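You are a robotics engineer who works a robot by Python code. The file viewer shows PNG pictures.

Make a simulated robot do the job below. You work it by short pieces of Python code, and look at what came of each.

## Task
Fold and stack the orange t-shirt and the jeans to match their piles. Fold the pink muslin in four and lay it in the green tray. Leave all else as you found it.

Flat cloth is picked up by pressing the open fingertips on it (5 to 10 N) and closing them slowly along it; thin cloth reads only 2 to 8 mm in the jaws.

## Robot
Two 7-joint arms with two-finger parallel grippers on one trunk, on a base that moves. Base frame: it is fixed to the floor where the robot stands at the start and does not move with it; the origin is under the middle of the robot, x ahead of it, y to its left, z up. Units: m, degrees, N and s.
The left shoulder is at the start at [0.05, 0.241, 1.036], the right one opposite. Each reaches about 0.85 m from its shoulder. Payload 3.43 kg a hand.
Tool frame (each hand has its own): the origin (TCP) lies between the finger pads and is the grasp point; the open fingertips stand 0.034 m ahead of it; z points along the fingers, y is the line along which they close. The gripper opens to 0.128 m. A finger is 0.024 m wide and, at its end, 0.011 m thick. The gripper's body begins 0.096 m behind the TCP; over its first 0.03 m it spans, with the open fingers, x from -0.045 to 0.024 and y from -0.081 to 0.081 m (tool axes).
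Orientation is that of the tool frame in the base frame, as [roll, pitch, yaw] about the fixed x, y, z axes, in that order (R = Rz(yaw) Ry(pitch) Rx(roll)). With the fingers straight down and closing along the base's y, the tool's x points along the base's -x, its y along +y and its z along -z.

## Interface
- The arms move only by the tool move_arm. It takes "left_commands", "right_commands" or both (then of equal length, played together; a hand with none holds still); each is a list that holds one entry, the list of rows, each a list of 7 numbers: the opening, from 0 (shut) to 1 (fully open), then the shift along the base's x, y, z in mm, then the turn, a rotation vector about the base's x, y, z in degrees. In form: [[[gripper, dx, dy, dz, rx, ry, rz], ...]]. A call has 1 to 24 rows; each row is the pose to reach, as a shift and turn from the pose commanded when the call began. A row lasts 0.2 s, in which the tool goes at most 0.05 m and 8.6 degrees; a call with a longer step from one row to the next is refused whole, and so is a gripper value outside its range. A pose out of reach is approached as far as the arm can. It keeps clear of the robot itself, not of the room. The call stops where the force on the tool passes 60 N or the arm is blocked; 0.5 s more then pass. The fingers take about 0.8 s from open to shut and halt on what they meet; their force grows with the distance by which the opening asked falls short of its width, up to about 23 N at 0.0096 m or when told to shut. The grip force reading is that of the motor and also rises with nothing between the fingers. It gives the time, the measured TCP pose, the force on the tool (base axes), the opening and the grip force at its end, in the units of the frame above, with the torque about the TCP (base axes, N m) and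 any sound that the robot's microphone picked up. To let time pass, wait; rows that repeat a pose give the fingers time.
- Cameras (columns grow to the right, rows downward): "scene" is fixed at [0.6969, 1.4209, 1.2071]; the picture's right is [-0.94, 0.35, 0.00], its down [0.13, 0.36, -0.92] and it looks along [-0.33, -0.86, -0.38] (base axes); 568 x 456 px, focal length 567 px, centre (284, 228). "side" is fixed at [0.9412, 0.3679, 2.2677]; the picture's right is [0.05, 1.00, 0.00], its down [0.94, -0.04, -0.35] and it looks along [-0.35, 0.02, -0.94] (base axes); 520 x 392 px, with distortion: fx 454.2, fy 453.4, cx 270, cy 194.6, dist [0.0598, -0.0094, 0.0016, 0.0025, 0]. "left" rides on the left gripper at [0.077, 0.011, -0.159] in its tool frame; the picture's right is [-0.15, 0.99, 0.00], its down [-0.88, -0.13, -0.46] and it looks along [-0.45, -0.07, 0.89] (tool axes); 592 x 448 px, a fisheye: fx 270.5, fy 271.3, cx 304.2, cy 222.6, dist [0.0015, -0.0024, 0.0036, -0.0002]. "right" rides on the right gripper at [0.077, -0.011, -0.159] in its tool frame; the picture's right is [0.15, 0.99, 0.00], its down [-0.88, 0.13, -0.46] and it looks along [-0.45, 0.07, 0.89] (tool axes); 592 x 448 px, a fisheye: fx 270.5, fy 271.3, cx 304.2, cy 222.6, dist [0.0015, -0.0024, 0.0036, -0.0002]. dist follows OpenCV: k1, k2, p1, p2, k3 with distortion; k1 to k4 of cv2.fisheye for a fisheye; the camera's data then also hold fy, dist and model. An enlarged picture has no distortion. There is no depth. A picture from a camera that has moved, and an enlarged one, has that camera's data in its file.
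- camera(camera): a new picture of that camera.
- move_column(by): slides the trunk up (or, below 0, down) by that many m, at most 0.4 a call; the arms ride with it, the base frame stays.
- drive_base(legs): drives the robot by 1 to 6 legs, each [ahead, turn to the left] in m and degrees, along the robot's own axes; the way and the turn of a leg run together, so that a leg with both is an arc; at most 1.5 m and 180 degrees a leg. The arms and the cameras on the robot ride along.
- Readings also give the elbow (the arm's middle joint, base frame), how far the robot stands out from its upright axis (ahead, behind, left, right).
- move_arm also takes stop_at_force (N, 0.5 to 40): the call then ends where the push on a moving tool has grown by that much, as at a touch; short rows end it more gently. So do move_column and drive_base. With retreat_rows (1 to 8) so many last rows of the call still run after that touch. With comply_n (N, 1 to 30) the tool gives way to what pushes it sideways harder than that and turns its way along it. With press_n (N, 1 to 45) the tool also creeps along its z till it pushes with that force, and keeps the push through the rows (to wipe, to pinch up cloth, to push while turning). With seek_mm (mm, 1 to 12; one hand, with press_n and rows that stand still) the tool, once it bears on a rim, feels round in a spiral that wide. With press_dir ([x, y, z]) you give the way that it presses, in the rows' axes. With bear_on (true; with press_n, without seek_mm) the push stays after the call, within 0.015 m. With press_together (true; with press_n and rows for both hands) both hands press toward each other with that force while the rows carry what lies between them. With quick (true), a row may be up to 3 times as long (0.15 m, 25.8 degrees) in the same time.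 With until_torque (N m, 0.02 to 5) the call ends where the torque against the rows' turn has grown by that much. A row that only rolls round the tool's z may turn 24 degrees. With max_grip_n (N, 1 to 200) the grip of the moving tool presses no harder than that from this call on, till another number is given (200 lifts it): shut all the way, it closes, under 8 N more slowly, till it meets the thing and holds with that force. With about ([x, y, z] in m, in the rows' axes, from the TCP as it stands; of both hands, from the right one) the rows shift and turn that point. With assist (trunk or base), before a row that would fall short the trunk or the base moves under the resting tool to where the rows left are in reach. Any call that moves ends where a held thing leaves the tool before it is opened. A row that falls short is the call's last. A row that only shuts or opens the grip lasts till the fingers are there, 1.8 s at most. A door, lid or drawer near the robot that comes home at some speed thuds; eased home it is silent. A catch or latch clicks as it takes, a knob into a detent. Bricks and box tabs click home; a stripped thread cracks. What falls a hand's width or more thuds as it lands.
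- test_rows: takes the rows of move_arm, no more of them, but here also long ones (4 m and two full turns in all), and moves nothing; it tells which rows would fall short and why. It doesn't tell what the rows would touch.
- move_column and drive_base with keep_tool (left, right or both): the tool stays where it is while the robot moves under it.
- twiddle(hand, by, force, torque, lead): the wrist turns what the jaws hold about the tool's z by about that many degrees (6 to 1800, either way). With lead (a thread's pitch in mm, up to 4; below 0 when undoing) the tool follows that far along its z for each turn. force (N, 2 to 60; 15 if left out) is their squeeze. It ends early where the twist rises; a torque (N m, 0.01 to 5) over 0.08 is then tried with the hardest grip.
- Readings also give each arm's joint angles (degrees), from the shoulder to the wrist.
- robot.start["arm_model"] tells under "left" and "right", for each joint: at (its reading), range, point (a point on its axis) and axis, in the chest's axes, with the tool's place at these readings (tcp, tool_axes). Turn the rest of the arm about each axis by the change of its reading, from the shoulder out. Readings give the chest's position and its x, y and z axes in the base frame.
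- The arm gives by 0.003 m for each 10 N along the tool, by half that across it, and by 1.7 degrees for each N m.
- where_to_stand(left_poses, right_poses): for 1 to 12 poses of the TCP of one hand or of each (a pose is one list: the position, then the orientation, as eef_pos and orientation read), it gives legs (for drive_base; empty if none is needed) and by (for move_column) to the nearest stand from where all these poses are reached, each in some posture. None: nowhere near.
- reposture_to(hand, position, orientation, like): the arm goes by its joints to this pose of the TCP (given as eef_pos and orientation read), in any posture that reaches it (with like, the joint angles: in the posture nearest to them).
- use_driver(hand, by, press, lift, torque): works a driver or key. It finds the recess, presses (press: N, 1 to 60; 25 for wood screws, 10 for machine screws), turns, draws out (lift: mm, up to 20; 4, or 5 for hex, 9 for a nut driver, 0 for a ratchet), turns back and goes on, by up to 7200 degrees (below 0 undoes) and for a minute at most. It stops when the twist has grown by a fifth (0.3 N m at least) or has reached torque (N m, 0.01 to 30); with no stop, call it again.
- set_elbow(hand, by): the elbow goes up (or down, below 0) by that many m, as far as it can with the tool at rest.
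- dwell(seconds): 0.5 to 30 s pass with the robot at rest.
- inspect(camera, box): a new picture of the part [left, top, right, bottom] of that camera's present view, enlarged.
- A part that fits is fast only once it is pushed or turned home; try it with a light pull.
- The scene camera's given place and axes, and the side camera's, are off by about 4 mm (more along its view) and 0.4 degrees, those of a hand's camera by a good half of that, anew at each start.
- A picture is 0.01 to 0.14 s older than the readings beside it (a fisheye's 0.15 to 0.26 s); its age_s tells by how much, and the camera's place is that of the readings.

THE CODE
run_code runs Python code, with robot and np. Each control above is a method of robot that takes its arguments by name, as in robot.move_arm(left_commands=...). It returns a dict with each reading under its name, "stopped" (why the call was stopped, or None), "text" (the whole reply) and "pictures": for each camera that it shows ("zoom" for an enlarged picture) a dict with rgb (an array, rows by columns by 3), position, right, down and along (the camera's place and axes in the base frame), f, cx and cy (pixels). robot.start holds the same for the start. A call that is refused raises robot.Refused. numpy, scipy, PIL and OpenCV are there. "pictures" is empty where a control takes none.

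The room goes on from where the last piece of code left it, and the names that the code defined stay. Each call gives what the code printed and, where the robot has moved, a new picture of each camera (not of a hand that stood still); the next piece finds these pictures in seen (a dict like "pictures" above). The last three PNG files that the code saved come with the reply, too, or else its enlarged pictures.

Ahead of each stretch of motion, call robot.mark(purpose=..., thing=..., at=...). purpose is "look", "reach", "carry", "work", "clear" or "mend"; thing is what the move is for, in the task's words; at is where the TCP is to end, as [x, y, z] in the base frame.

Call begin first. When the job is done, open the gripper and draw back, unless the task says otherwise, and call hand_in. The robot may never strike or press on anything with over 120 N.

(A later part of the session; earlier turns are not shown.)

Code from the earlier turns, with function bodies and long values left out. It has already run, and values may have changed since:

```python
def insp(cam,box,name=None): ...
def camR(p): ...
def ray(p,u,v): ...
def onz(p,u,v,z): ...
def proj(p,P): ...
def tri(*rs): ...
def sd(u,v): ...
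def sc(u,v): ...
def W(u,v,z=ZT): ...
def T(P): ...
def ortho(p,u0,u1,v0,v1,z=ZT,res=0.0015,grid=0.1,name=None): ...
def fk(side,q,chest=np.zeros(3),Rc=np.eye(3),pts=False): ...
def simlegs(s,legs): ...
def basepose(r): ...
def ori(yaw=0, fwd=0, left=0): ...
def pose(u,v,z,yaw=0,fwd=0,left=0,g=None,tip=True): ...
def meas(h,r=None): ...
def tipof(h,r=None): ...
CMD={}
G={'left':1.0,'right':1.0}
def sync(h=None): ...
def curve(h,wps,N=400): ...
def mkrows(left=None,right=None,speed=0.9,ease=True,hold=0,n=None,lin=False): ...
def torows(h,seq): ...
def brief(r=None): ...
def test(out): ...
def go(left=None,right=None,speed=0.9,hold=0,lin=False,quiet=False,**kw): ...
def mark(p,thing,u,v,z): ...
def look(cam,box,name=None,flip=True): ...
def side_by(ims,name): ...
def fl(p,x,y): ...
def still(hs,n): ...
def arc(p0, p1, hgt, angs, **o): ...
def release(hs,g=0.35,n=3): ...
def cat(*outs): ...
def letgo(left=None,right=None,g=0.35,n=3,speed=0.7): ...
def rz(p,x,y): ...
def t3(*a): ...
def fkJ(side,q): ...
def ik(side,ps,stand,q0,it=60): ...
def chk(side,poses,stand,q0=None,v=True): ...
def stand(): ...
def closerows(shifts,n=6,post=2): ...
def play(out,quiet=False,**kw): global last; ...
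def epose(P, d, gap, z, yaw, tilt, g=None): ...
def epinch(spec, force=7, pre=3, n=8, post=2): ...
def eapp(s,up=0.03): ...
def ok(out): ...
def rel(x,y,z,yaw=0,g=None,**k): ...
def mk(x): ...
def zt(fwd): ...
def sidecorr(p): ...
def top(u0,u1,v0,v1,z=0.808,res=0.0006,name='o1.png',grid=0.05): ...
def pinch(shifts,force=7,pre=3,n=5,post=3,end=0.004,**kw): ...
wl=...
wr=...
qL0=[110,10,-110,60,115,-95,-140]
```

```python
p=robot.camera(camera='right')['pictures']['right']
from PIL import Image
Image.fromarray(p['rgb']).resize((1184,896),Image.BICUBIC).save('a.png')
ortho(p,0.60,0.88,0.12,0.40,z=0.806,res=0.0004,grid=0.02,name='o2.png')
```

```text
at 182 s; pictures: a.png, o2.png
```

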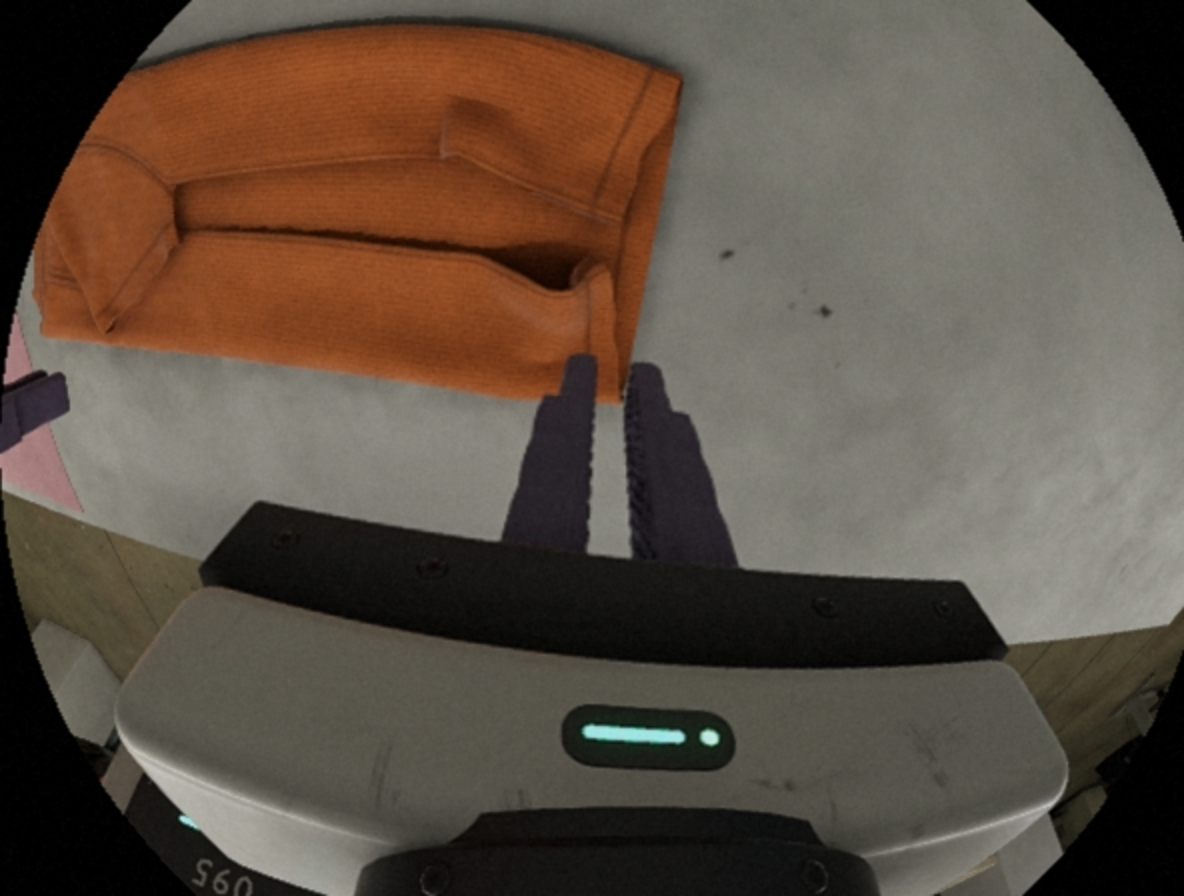

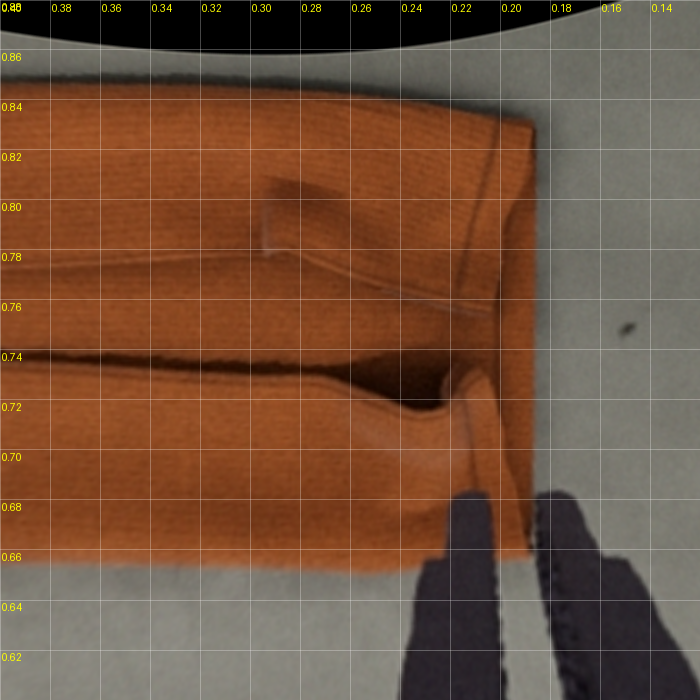

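```python
def epose(P,d,gap,z,yaw,tilt,g=None,fw=0,lf=0):
    d=np.array(d,float); s=np.sin(np.radians(tilt)); c=np.cos(np.radians(tilt))
    q=np.array(P)-d*gap/2*c
    return pose(q[0],q[1],z-gap/2*s,yaw=yaw,fwd=tilt*d[0]+fw,left=tilt*d[1]+lf,g=g)
def eapp(s,up=0.03):
    k=dict(fw=s.get('fw',0),lf=s.get('lf',0))
    return [epose(s['P'],s['d'],s['gap'],s['z']+up,s['yaw'],s['t0'],g=s['gap']/.128,**k),epose(s['P'],s['d'],s['gap'],s['z'],s['yaw'],s['t0'],**k)]
def epinch(spec,force=7,pre=3,n=8,post=2):
    out={}
    for h,s in spec.items():
        k=dict(fw=s.get('fw',0),lf=s.get('lf',0))
        p0=epose(s['P'],s['d'],s['gap'],s['z'],s['yaw'],s['t0'],**k)[0]; off=CMD[h][0]-p0
        seq=[(CMD[h][0],CMD[h][1],G[h])]*pre
        for i in range(1,n+1):
            gp=s['gap']*(1-i/n); ge=max(gp,s['end']); f=(s['gap']-ge)/(s['gap']-s['end'])
            p,R,_=epose(s['P'],s['d'],ge,s['z'],s['yaw'],s['t0']+(s['t1']-s['t0'])*f,**k)
            seq.append((p+off,R,gp/.128))
        out[h]=seq+[seq[-1]]*post
    return play(out,press_n=force)
sp={'left':dict(P=(0.808,0.222),d=(0,1),gap=0.042,end=0.008,z=0.810,yaw=-180,t0=3,t1=5,fw=5),
    'right':dict(P=(0.676,0.222),d=(0,1),gap=0.042,end=0.008,z=0.812,yaw=-180,t0=3,t1=5,fw=16)}
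for hd in (-18,-22,-26):
    print('heading',hd)
    st=(0.25,0.417,hd,1.037)
    chk('left',[pose(0.62,0.40,0.89,yaw=-20),pose(0.70,0.36,0.89,yaw=-70),pose(0.76,0.30,0.88,yaw=-130)]+eapp(sp['left'])+[pose(0.812,0.32,0.90,yaw=-180,fwd=5),pose(0.815,0.42,0.975,yaw=-180,fwd=5),pose(0.815,0.47,0.95,yaw=-180,fwd=5)],st)
    chk('right',eapp(sp['right'])+[pose(0.68,0.32,0.90,yaw=-180,fwd=16),pose(0.683,0.42,0.975,yaw=-180,fwd=16),pose(0.683,0.47,0.95,yaw=-180,fwd=16)],st)
```

```text
heading -18
   l [ 125   32 -104  115  119  -83   76] err 0 margin 29 [0.63 0.7  1.19]
   l [ 118   25 -103   95  115  -87   14] err 0 margin 28 [0.65 0.66 1.17]
   l [ 111   12 -103   70  112  -90  -56] err 0 margin 25 [0.66 0.58 1.14]
   l [  99  -22 -100   15   99  -94 -126] err 0 margin 1 [0.6  0.42 1.08]
   l [  96  -19  -98   21   95  -92 -123] err 0 margin 4 [0.61 0.43 1.06]
   l [ 112   13 -102   65  107  -91 -112] err 0 margin 24 [0.66 0.59 1.15]
   l [ 125   26 -109   73  116  -95 -119] err 0 margin 20 [0.64 0.67 1.2 ]
   l [ 126   36 -111   83  113  -92 -119] err 0 margin 23 [0.63 0.72 1.18]
   r [ 114   32 -106  110  -84   70   59] err 0 margin 34 [ 0.42 -0.05  1.14]
   r [ 108   33 -105  111  -90   70   60] err 0 margin 33 [ 0.42 -0.05  1.12]
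   r [118  11 -97  99 -78  78  69] err 0 margin 34 [0.47 0.05 1.18]
   r [127  -7 -93  78 -67  84  67] err 0 margin 16 [0.47 0.15 1.22]
   r [125 -16 -93  72 -69  83  70] err 0 margin 7 [0.48 0.2  1.21]
heading -22
   l [ 126   37 -105  119  118  -83   79] err 0 margin 25 [0.65 0.7  1.19]
   l [ 119   30 -104   99  114  -87   17] err 0 margin 28 [0.67 0.66 1.17]
   l [ 112   18 -104   76  112  -89  -53] err 0 margin 26 [0.68 0.59 1.15]
   l [ 102   -8 -103   35  103  -92 -115] err 0 margin 15 [0.64 0.45 1.09]
   l [  98   -8 -102   37  100  -90 -114] err 0 margin 15 [0.64 0.45 1.08]
   l [ 114   19 -104   71  108  -90 -109] err 0 margin 25 [0.67 0.6  1.15]
   l [ 127   33 -111   79  116  -95 -116] err 0 margin 20 [0.65 0.68 1.2 ]
   l [ 128   42 -112   87  112  -94 -117] err 0 margin 21 [0.64 0.73 1.18]
   r [ 113   27 -105  106  -83   69   56] err 0 margin 38 [ 0.41 -0.04  1.14]
   r [ 107   27 -104  107  -89   69   58] err 0 margin 37 [ 0.41 -0.04  1.12]
   r [117   6 -97  95 -78  78  66] err 0 margin 29 [0.46 0.06 1.18]
   r [127 -11 -92  74 -67  84  64] err 0 margin 12 [0.46 0.16 1.22]
   r [125 -20 -92  68 -68  83  66] err 0 margin 3 [0.47 0.2  1.2 ]
heading -26
   l [ 127   42 -106  122  118  -84   82] err 0 margin 22 [0.66 0.7  1.18]
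   l [ 120   36 -105  103  114  -88   20] err 0 margin 27 [0.68 0.66 1.16]
   l [ 113   24 -105   81  112  -89  -50] err 0 margin 26 [0.69 0.59 1.15]
   l [ 104    0 -105   46  104  -90 -110] err 0 margin 23 [0.66 0.46 1.1 ]
   l [ 100    1 -104   48  102  -88 -109] err 0 margin 24 [0.67 0.46 1.09]
   l [ 116   26 -106   77  108  -90 -106] err 0 margin 25 [0.69 0.6  1.16]
   l [ 130   39 -112   83  115  -96 -114] err 0 margin 19 [0.66 0.69 1.19]
   l [ 130   48 -113   92  111  -95 -115] err 0 margin 20 [0.65 0.73 1.17]
   r [ 112   21 -104  101  -82   68   53] err 0 margin 43 [ 0.4  -0.03  1.14]
   r [ 107   22 -103  102  -88   68   55] err 0 margin 42 [ 0.4  -0.03  1.12]
   r [117   2 -96  91 -77  78  63] err 0 margin 25 [0.44 0.07 1.18]
   r [127 -16 -91  70 -66  84  60] err 0 margin 7 [0.44 0.17 1.21]
   r [125 -23 -90  65 -70  83  64] err 8 margin 0 [0.46 0.2  1.19]
at 182 s; pictures: none, as the robot has not moved
```

```python
mark('reach','orange t-shirt',0.808,0.20,0.81)
last=robot.drive_base(legs=[[0,-21.5]],keep_tool='both'); sync(); brief()
L=[pose(0.70,0.47,0.895,yaw=-45,fwd=-5,g=0.2),pose(0.79,0.37,0.89,yaw=-115,fwd=0,g=0.3),pose(0.825,0.27,0.865,yaw=-165,fwd=3,g=0.33),eapp(sp['left'],0.028)[0]]
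Rr=[pose(0.685,0.20,0.875,yaw=-180,fwd=5,g=0.2),pose(0.674,0.20,0.86,yaw=-180,fwd=14,g=0.3),pose(0.674,0.20,0.85,yaw=-180,fwd=16,left=2,g=0.33),eapp(sp['right'],0.028)[0]]
out=mkrows(L,Rr,speed=0.95)
print(len(out['left']))
for i in range(0,len(out['left']),24):
    pass
r=test(out); print(r['text'])
```

```text
t=185.7 stopped=None
 l tip [0.6648 0.5312 0.8901] z[-0.17  0.   -0.99] y[0.01 1.   0.  ] F [ 2.1  0.1 -1.6] open 0.0112 gf 0.0 q [ 132   60 -117  116  122  -94   74] elb [0.61 0.81 1.14]
 r tip [0.6999 0.2005 0.8853] z[-0.1  0.  -1. ] y[-0. -1. -0.] F [-0.2 -1.2  0.4] open 0.0124 gf 0.1 q [ 113    7 -106   66  -61   93   33] elb [0.47 0.05 1.15]
 base [  0.2505   0.417  -22.1626] chest z 1.037
23
every row is in reach
every row is in reach
at 186 s; pictures: scene, side
```

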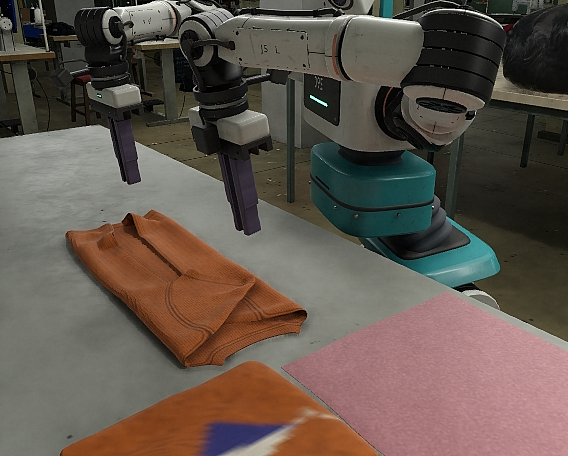

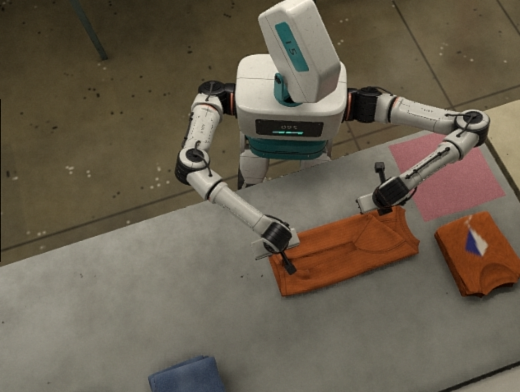

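```python
play(ok(out))
```

```text
every row is in reach
t=190.8 stopped=None
 l tip [0.8077 0.2014 0.8365] z[ 0.09  0.05 -0.99] y[ 0.   -1.   -0.05] F [ 0.9  2.7 -1.4] open 0.0402 gf 0.1 q [ 101   -8 -101   36  101  -92 -115] elb [0.64 0.45 1.09]
 r tip [0.676  0.2009 0.8386] z[ 0.27  0.05 -0.96] y[ 0.01 -1.   -0.05] F [-1.6  0.5  0.8] open 0.0402 gf 0.1 q [ 116   26 -109  106  -81   65   55] elb [ 0.4  -0.03  1.16]
 base [  0.2506   0.4172 -22.1569] chest z 1.036
left joints allow a turn about the tool's z of: [50.0, -290.0]
right joints allow a turn about the tool's z of: [120.0, -220.0]
at 191 s; pictures: scene, right, left, side
```

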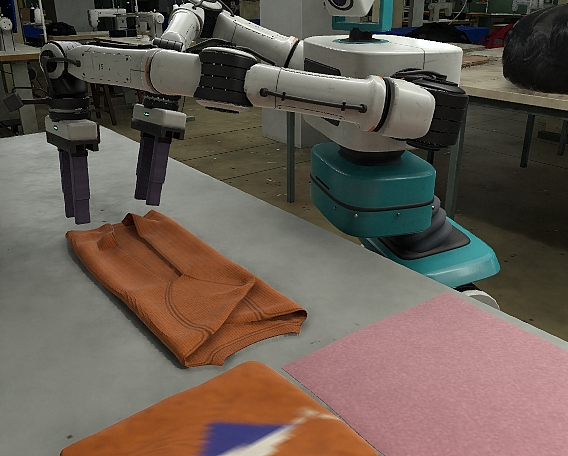

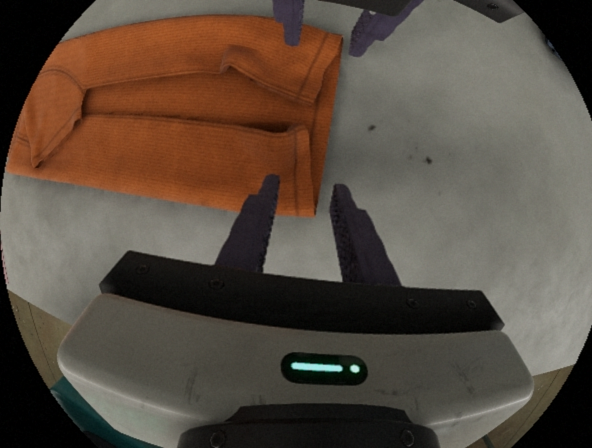

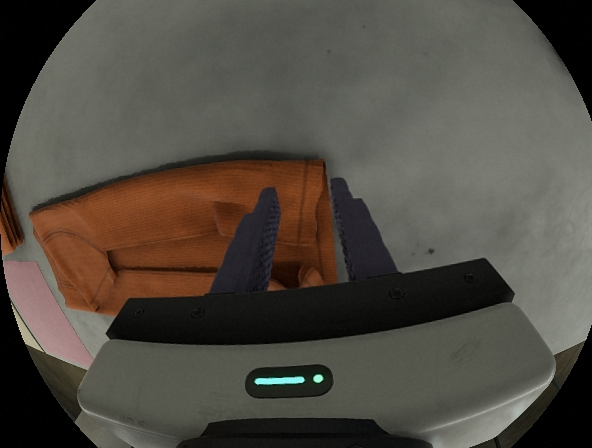

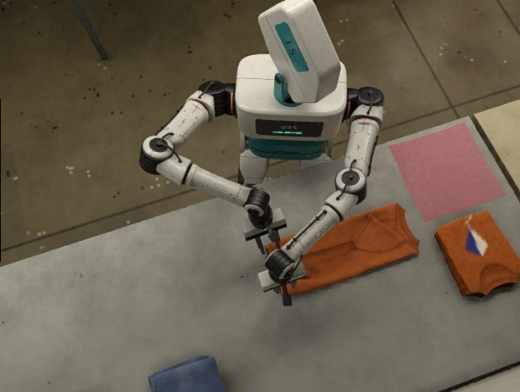

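```python
sp['left']['z']=0.807; sp['right']['z']=0.809
go([eapp(sp['left'])[1]],[eapp(sp['right'])[1]],speed=0.3,quiet=True)
epinch(sp,force=7,pre=3,n=6,post=3)
look('right',[200,100,400,260],'a.png',flip=False); look('left',[200,100,400,260],'b.png',flip=False); look('scene',[30,150,260,330],'c.png');
```

```text
t=199.1 stopped=None
 l tip [0.8078 0.2167 0.8041] z[ 0.09  0.08 -0.99] y[ 0.01 -1.   -0.08] F [ 0.7 -0.8  6.8] open 0.0088 gf 3.6 q [  98   -5 -101   41   98  -91 -112] elb [0.65 0.46 1.08]
 r tip [0.6778 0.2179 0.8057] z[ 0.28  0.09 -0.96] y[ 0.01 -1.   -0.09] F [-0.8 -2.2  7.3] open 0.0042 gf 19.1 q [ 112   24 -110  106  -85   61   58] elb [ 0.42 -0.03  1.14]
 base [  0.2494   0.4172 -22.1626] chest z 1.036
left joints allow a turn about the tool's z of: [60.0, -280.0]
right joints allow a turn about the tool's z of: [140.0, -230.0]
at 201 s; pictures: scene, right, left, side, a.png, b.png, c.png
```

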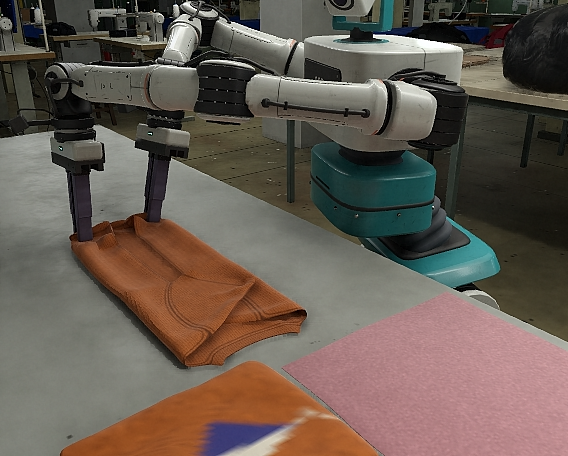

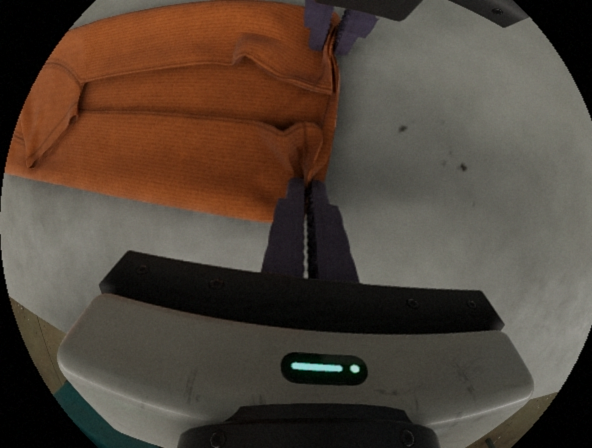

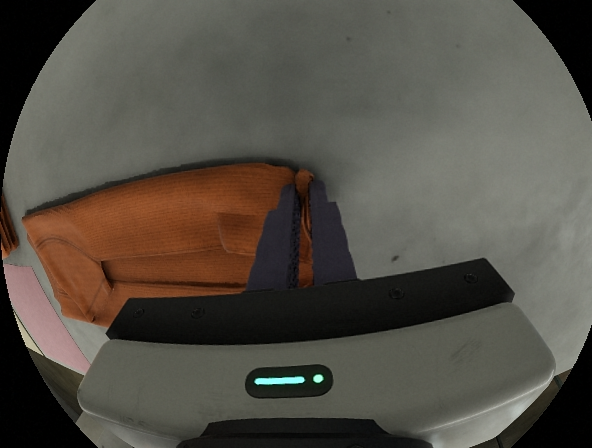

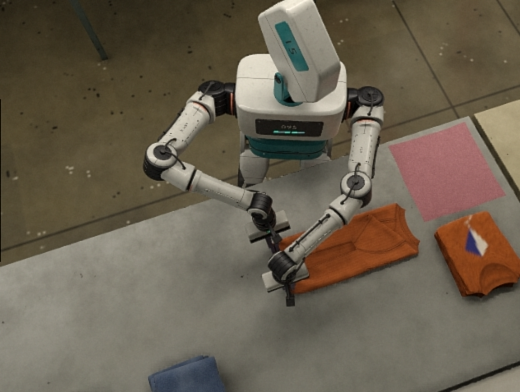

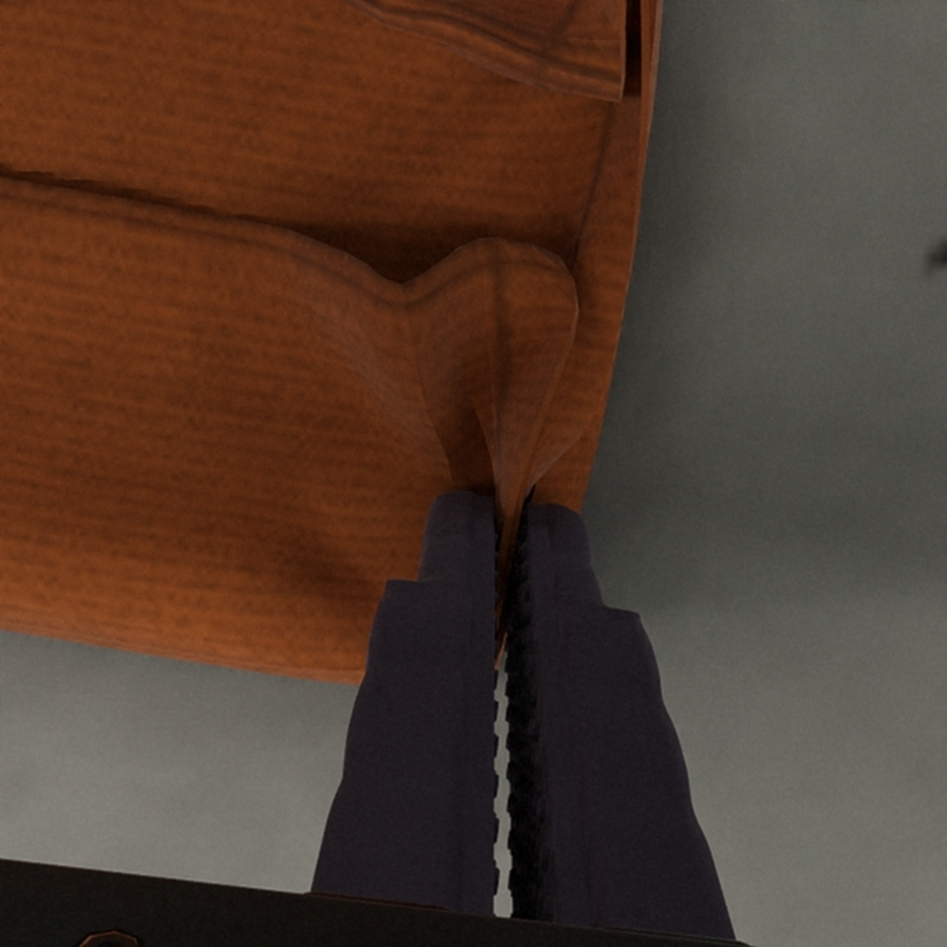

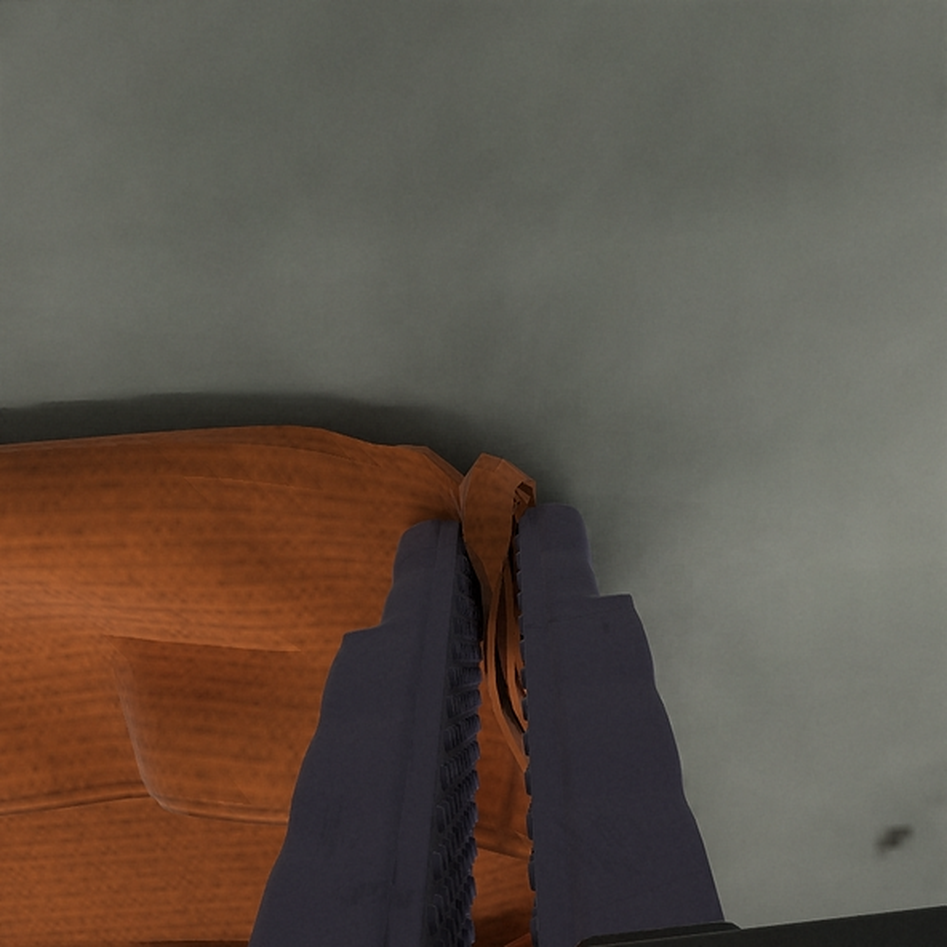

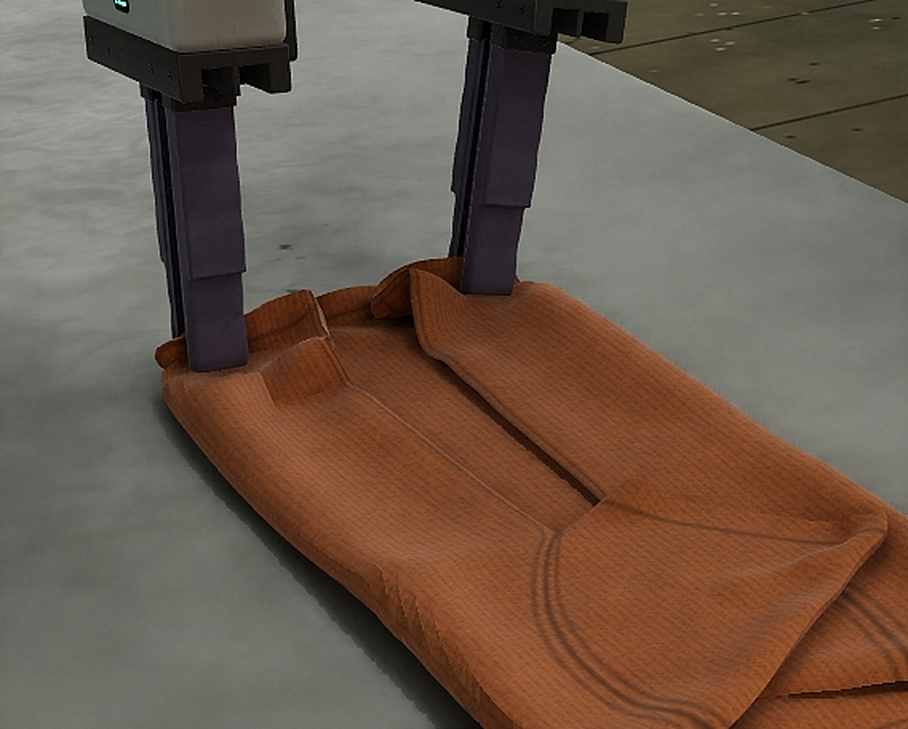

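```python
for (v,z,lf) in [(0.45,0.965,-3),(0.48,0.94,-5),(0.50,0.92,-8)]:
  for hd in (-22,10,18,22):
    st=(0.25,0.417,hd,1.037)
    a=chk('left',[pose(0.814,v,z,yaw=-180,fwd=6,left=lf)],st,v=False); b=chk('right',[pose(0.684,v,z,yaw=-180,fwd=16,left=lf)],st,v=False)
    print(v,z,hd,a,b)
for hd in (10,14,18,22):
    st=(0.25,0.417,hd,1.037)
    print(hd,[ (chk('left',[pose(0.818,v,z,yaw=-180,fwd=6,left=lf)],st,v=False), chk('right',[pose(0.688,v,z,yaw=-180,fwd=16,left=lf)],st,v=False)) for v,z,lf in [(0.613,0.828,-12),(0.65,0.85,-12),(0.66,0.82,0)]])
```

```text
0.45 0.965 -22 [(0, 20)] [(0, 4)]
0.45 0.965 10 [(0, 10)] [(0, 28)]
0.45 0.965 18 [(21, 0)] [(0, 27)]
0.45 0.965 22 [(42, 0)] [(0, 25)]
0.48 0.94 -22 [(0, 22)] [(22, 0)]
0.48 0.94 10 [(0, 20)] [(0, 29)]
0.48 0.94 18 [(0, 0)] [(0, 28)]
0.48 0.94 22 [(19, 0)] [(0, 27)]
0.5 0.92 -22 [(0, 24)] [(58, 0)]
0.5 0.92 10 [(0, 26)] [(0, 25)]
0.5 0.92 18 [(0, 10)] [(0, 28)]
0.5 0.92 22 [(3, 0)] [(0, 27)]
10 [([(0, 24)], [(0, 0)]), ([(0, 20)], [(43, 0)]), ([(0, 25)], [(0, 3)])]
14 [([(0, 21)], [(0, 6)]), ([(0, 17)], [(12, 0)]), ([(0, 22)], [(0, 8)])]
18 [([(0, 17)], [(0, 11)]), ([(0, 12)], [(0, 3)]), ([(0, 18)], [(0, 13)])]
22 [([(0, 12)], [(0, 15)]), ([(0, 7)], [(0, 8)]), ([(0, 12)], [(0, 18)])]
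at 201 s; pictures: none, as the robot has not moved
```

```python
mark('work','orange t-shirt',0.814,0.455,0.96)
pts=[(0.235,0.835,5),(0.32,0.905,3),(0.42,0.975,0),(0.455,0.962,-3)]
L=[pose(0.808+0.006*i/3,v,z,yaw=-180,fwd=5+i/3,left=lf) for i,(v,z,lf) in enumerate(pts)]
Rr=[pose(0.678+0.006*i/3,v,z,yaw=-180,fwd=16,left=lf) for i,(v,z,lf) in enumerate(pts)]
play(ok(mkrows(L,Rr,speed=0.5)))
look('scene',[30,80,330,380],'c.png');
```

```text
right hand would fall short: row 12, 13 (row 12: the arm would meet the robot's body; short by 0.019 m and 1.0 degrees; no clear posture reaches the last pose from here; with assist the robot looks for a place from which the rows are in reach)
Traceback (most recent call last):
  File "code82", line 5, in <module>
    play(ok(mkrows(L,Rr,speed=0.5)))
         ~~^^^^^^^^^^^^^^^^^^^^^^^^
  File "code47", line 3, in ok
    assert 'every row is in reach' in r['text']
           ^^^^^^^^^^^^^^^^^^^^^^^^^^^^^^^^^^^^
AssertionError
at 201 s; pictures: scene, side
```

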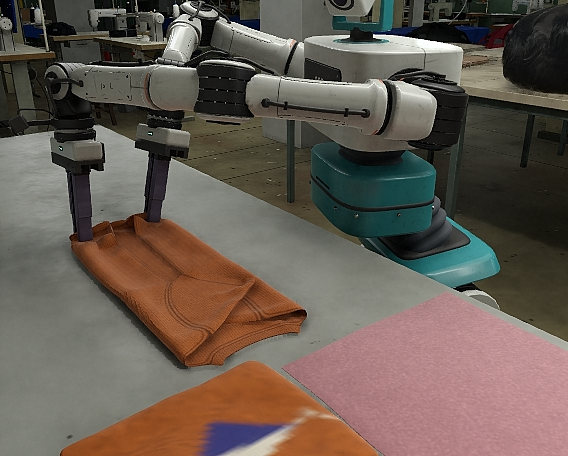

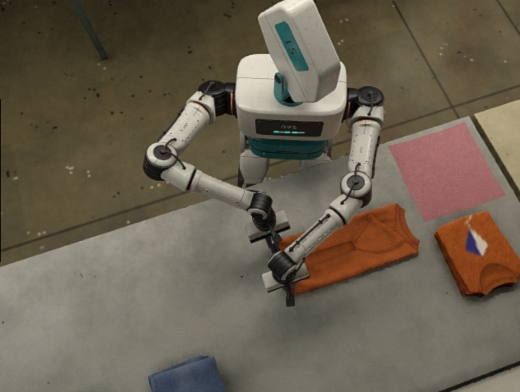

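```python
pts=[(0.235,0.835,5,5),(0.32,0.905,2,6),(0.42,0.975,-3,7),(0.455,0.962,-7,7)]
L=[pose(0.808+0.006*i/3,v,z,yaw=-180,fwd=5+i/3,left=lf) for i,(v,z,lf,_) in enumerate(pts)]
Rr=[pose(0.678+0.006*i/3,v,z,yaw=-180,fwd=16,left=lf) for i,(v,z,_,lf) in enumerate(pts)]
for hd in (10,14,18):
    st=(0.25,0.417,hd,1.037); print(hd,chk('left',L[-1:],st,v=False),chk('right',Rr[-1:],st,v=False))
play(ok(mkrows(L,Rr,speed=0.5)))
look('scene',[30,80,330,380],'c.png');
```

```text
10 [(0, 15)] [(0, 35)]
14 [(0, 5)] [(0, 34)]
18 [(11, 0)] [(0, 31)]
every row is in reach
t=203.9 stopped=None
 l tip [0.8138 0.4562 0.9598] z[ 0.1  -0.12 -0.99] y[-0.01 -0.99  0.12] F [ 1.3  1.  -1.8] open 0.0042 gf 20.5 q [ 115   48  -90   90  104  -99 -113] elb [0.66 0.74 1.13]
 r tip [0.6827 0.4551 0.9622] z[ 0.28  0.12 -0.95] y[ 0.02 -0.99 -0.12] F [-1.2  0.5 -0.8] open 0.0040 gf 19.2 q [125 -12 -92  76 -67  77  66] elb [0.47 0.16 1.21]
 base [  0.2504   0.4169 -22.1683] chest z 1.038
left joints allow a turn about the tool's z of: [60.0, -290.0]
right joints allow a turn about the tool's z of: [80.0, -240.0]
at 204 s; pictures: scene, right, left, side, c.png
```

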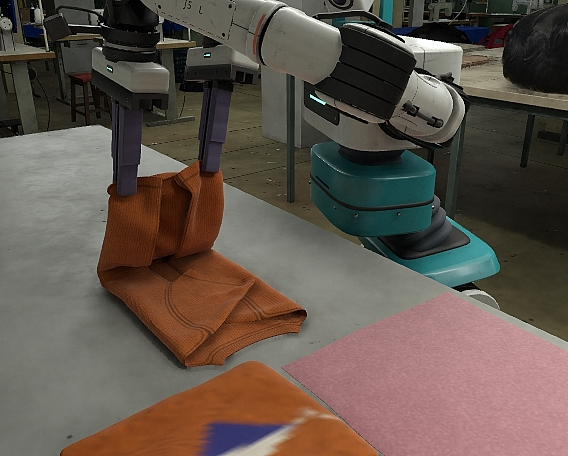

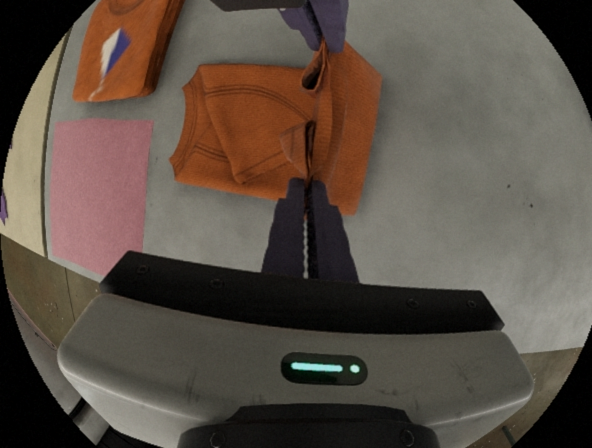

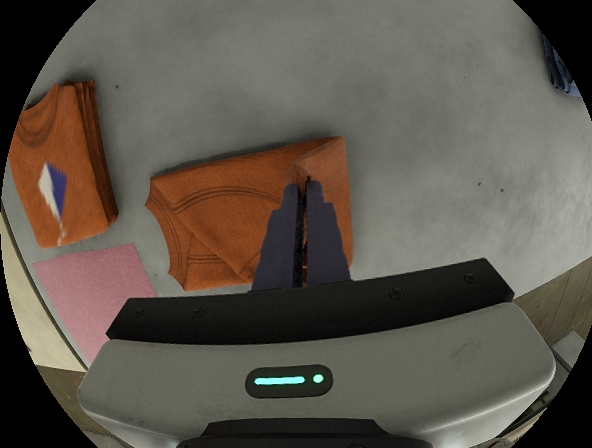

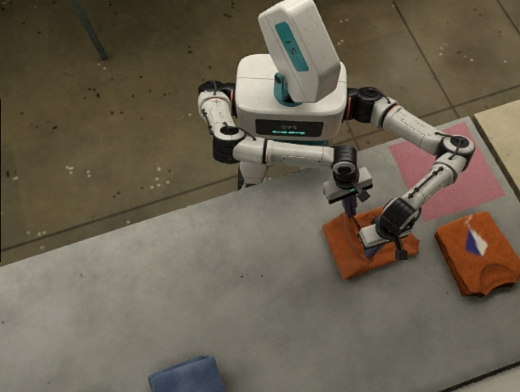

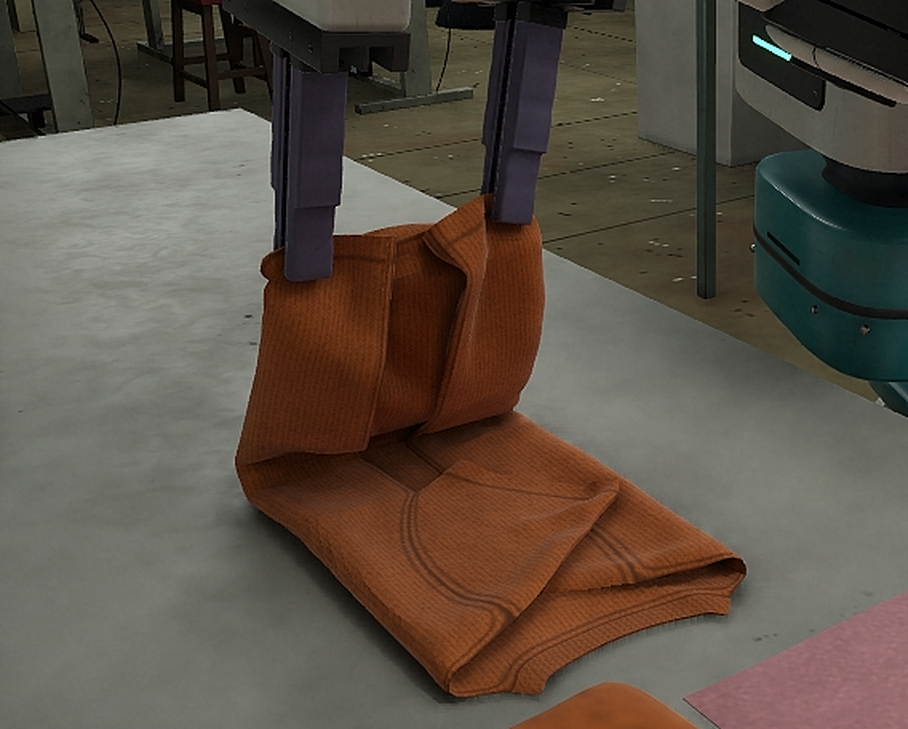

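```python
ortho(seen['left'],0.58,0.92,0.32,0.74,z=0.815,res=0.0005,grid=0.02,name='o1.png')
ortho(seen['right'],0.58,0.92,0.32,0.74,z=0.815,res=0.0005,grid=0.02,name='o2.png')
last=robot.drive_base(legs=[[0,35]],keep_tool='both'); sync(); brief()
```

```text
t=210.2 stopped=None
 l tip [0.8139 0.4623 0.9593] z[ 0.1  -0.12 -0.99] y[ 0.   -0.99  0.12] F [ 0.   3.1 -1.8] open 0.0042 gf 20.0 q [ 110  -14  -86   30  104  -97 -146] elb [0.54 0.64 1.14]
 r tip [0.6823 0.4595 0.9615] z[ 0.27  0.12 -0.95] y[ 0.03 -0.99 -0.12] F [-0.2 -0.2 -0.2] open 0.0040 gf 19.3 q [ 133   26 -103  108  -68   79   91] elb [0.59 0.13 1.23]
 base [ 0.2505  0.417  13.4443] chest z 1.036
at 210 s; pictures: scene, right, left, side, o1.png, o2.png
```

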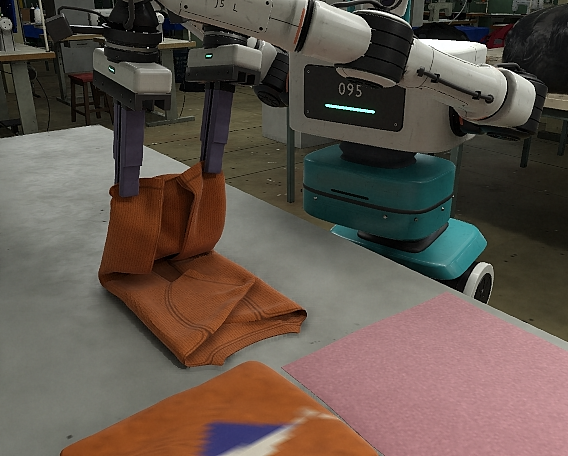

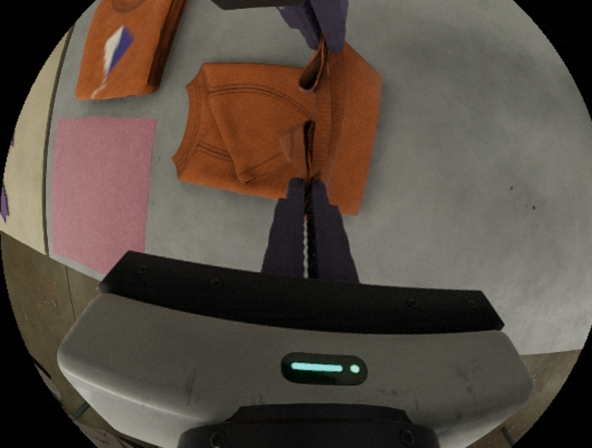

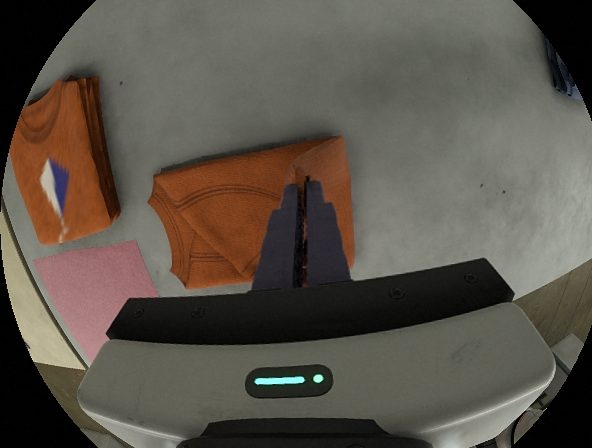

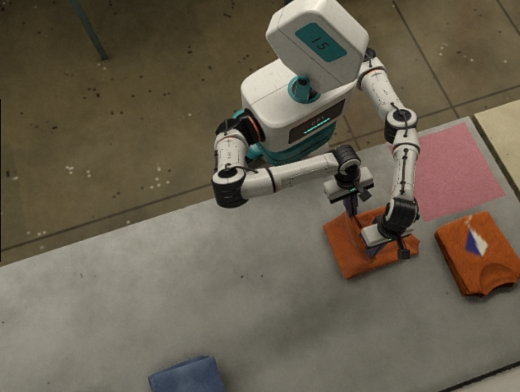

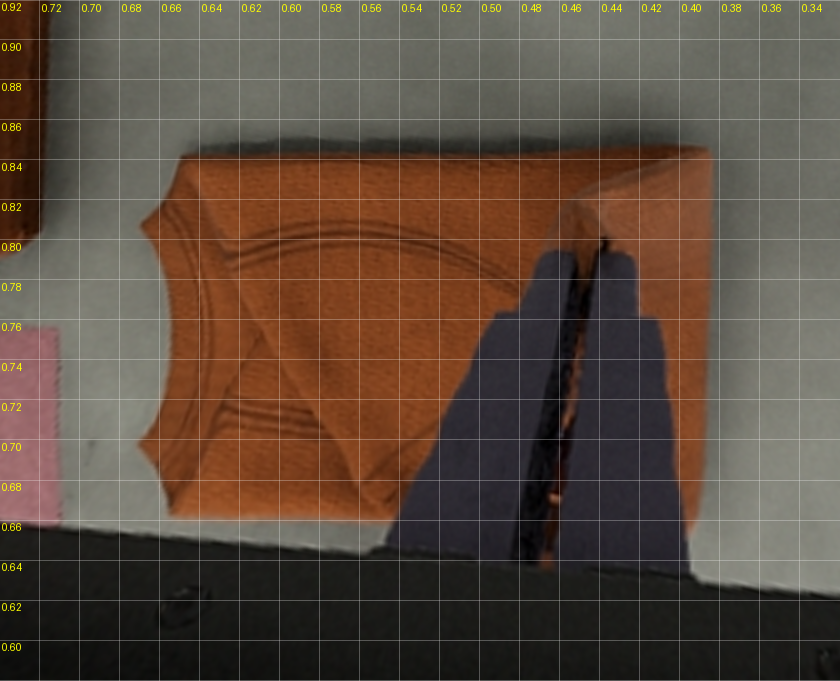

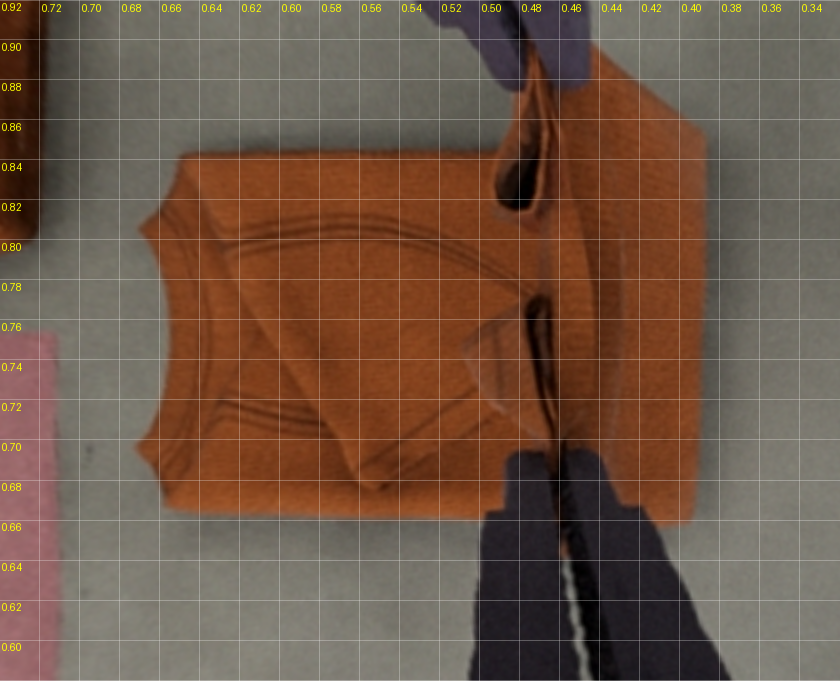

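```python
mark('work','orange t-shirt',0.818,0.60,0.85)
pts=[(0.525,0.935,-9,2),(0.595,0.868,-12,-4)]
L=[pose(0.816+0.002*i,v,z,yaw=-180,fwd=6,left=lf) for i,(v,z,lf,_) in enumerate(pts)]
Rr=[pose(0.686+0.002*i,v,z,yaw=-180,fwd=16,left=lf) for i,(v,z,_,lf) in enumerate(pts)]
play(ok(mkrows(L,Rr,speed=0.5)))
look('scene',[80,180,330,400],'c.png');
ortho(seen['left'] if 0 else robot.camera(camera='left')['pictures']['left'],0.58,0.92,0.36,0.78,z=0.815,res=0.0005,grid=0.02,name='o1.png')
ortho(robot.camera(camera='right')['pictures']['right'],0.58,0.92,0.36,0.78,z=0.815,res=0.0005,grid=0.02,name='o2.png');
```

```text
every row is in reach
t=212.3 stopped=None
 l tip [0.8181 0.595  0.8675] z[ 0.1  -0.21 -0.97] y[-0.01 -0.98  0.21] F [ 0.6 -0.1 -1.4] open 0.0042 gf 20.1 q [  98   13  -87   57  102  -88 -149] elb [0.53 0.78 1.08]
 r tip [0.6886 0.5951 0.868 ] z[ 0.28 -0.07 -0.96] y[-0.01 -1.    0.07] F [ 0.3 -0.4  0.2] open 0.0040 gf 19.5 q [ 121   -9 -109   78  -70   81   93] elb [0.6  0.32 1.19]
 base [ 0.2506  0.417  13.4443] chest z 1.036
left joints allow a turn about the tool's z of: [20.0, -330.0]
right joints allow a turn about the tool's z of: [80.0, -260.0]
at 212 s; pictures: scene, right, left, side, c.png, o1.png, o2.png
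```

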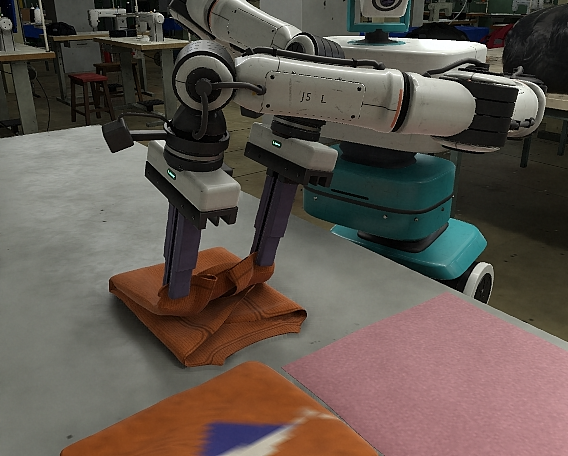

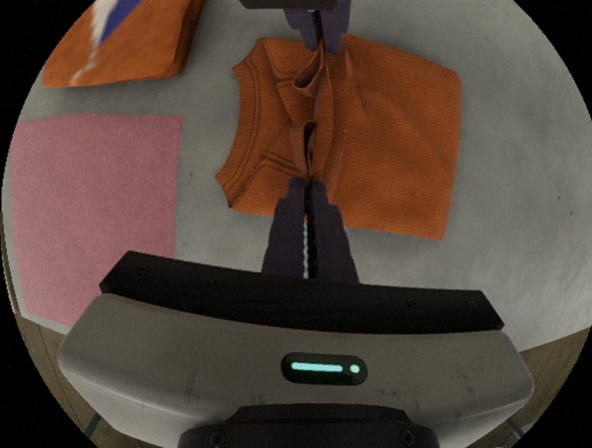

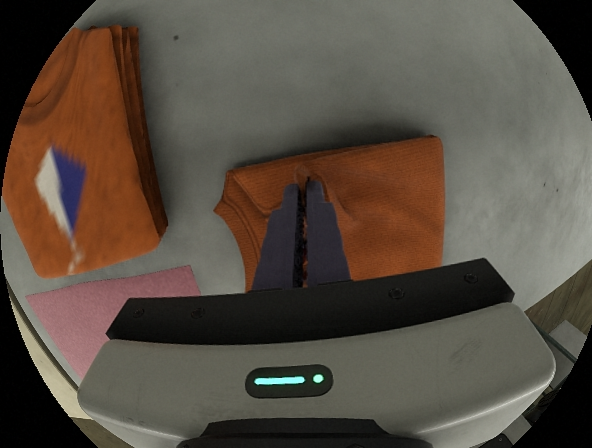

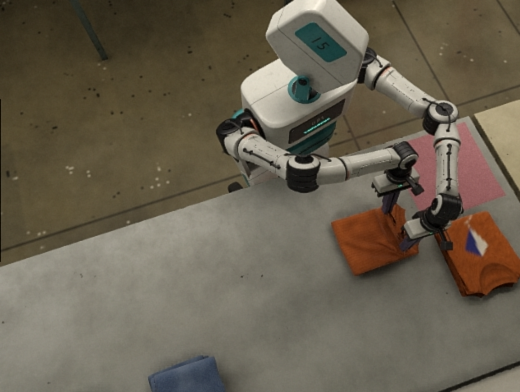

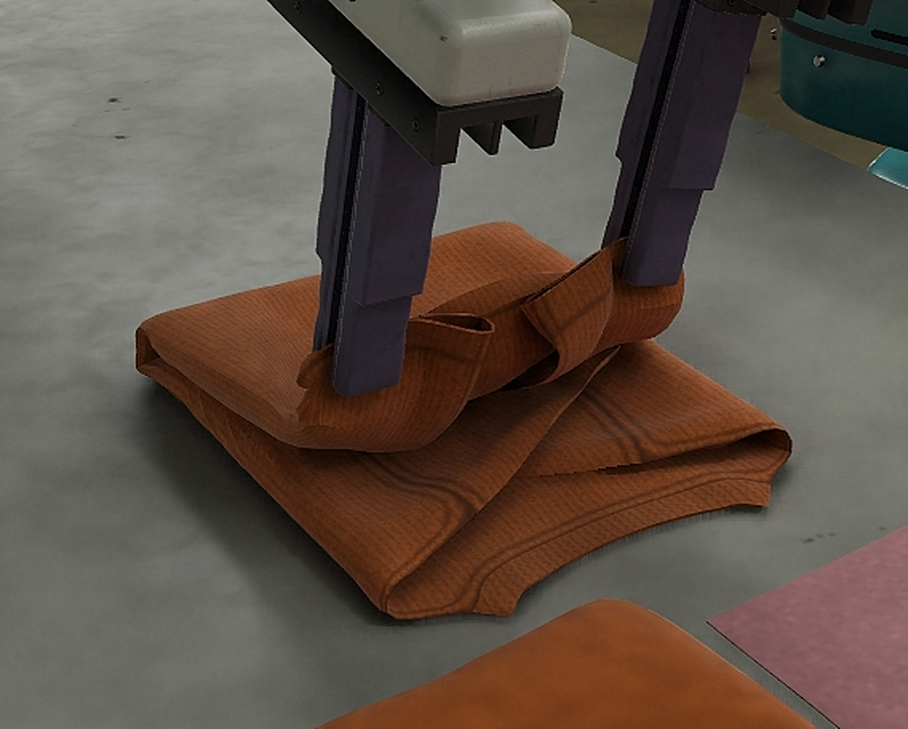

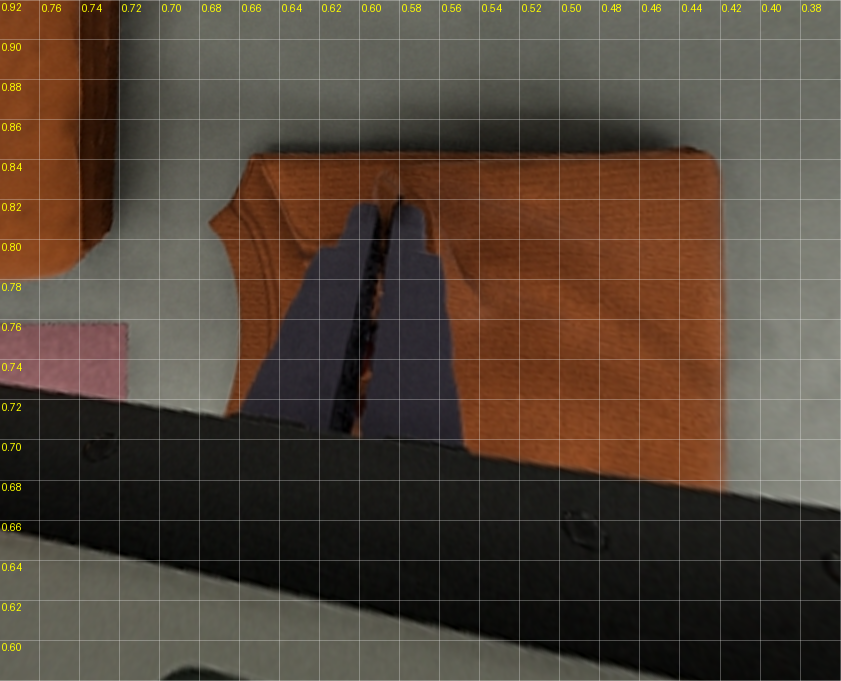

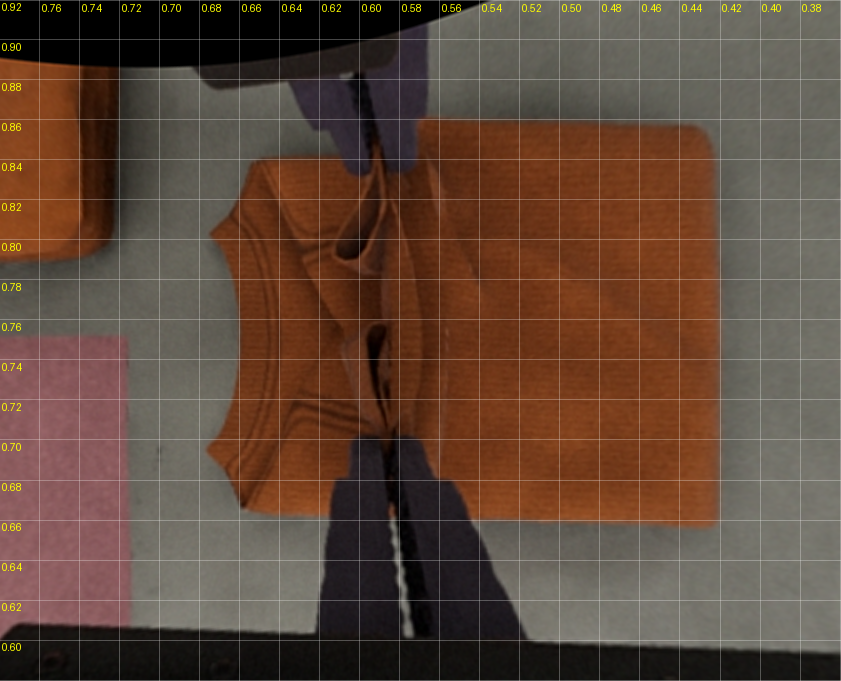

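```python
mark('work','orange t-shirt',0.82,0.622,0.83)
L=[pose(0.820,0.622,0.830,yaw=-180,fwd=6,left=-12)]
Rr=[pose(0.687,0.620,0.832,yaw=-180,fwd=16,left=-6)]
o1=mkrows(L,Rr,speed=0.4)
# open, the trailing finger moving on a little
def opn(u,v,z,fw,lf,gap,adv,dz,n=4):
    return [pose(u,v+(gap/2+adv)*i/n,z+dz*i/n,yaw=-180,fwd=fw,left=lf,g=(0.008+(gap-0.008)*i/n)/.128) for i in range(1,n+1)]
o2={'left':opn(0.820,0.622,0.830,6,-12,0.066,0.0,-0.002),'right':opn(0.687,0.620,0.832,16,-6,0.066,0.0,-0.002)}
out=cat(o1,o2); print(test(out)['text'])
```

```text
right hand would fall short: row 6, 7 (row 6: the arm would meet the robot's body; short by 0.006 m and 0.0 degrees; no clear posture reaches the last pose from here; it does with the tool turned by [14.0, 4.0, 4.0] degrees about the base axes; with assist the robot looks for a place from which the rows are in reach)
right hand would fall short: row 6, 7 (row 6: the arm would meet the robot's body; short by 0.006 m and 0.0 degrees; no clear posture reaches the last pose from here; it does with the tool turned by [14.0, 4.0, 4.0] degrees about the base axes; with assist the robot looks for a place from which the rows are in reach)
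at 212 s; pictures: scene, side
```

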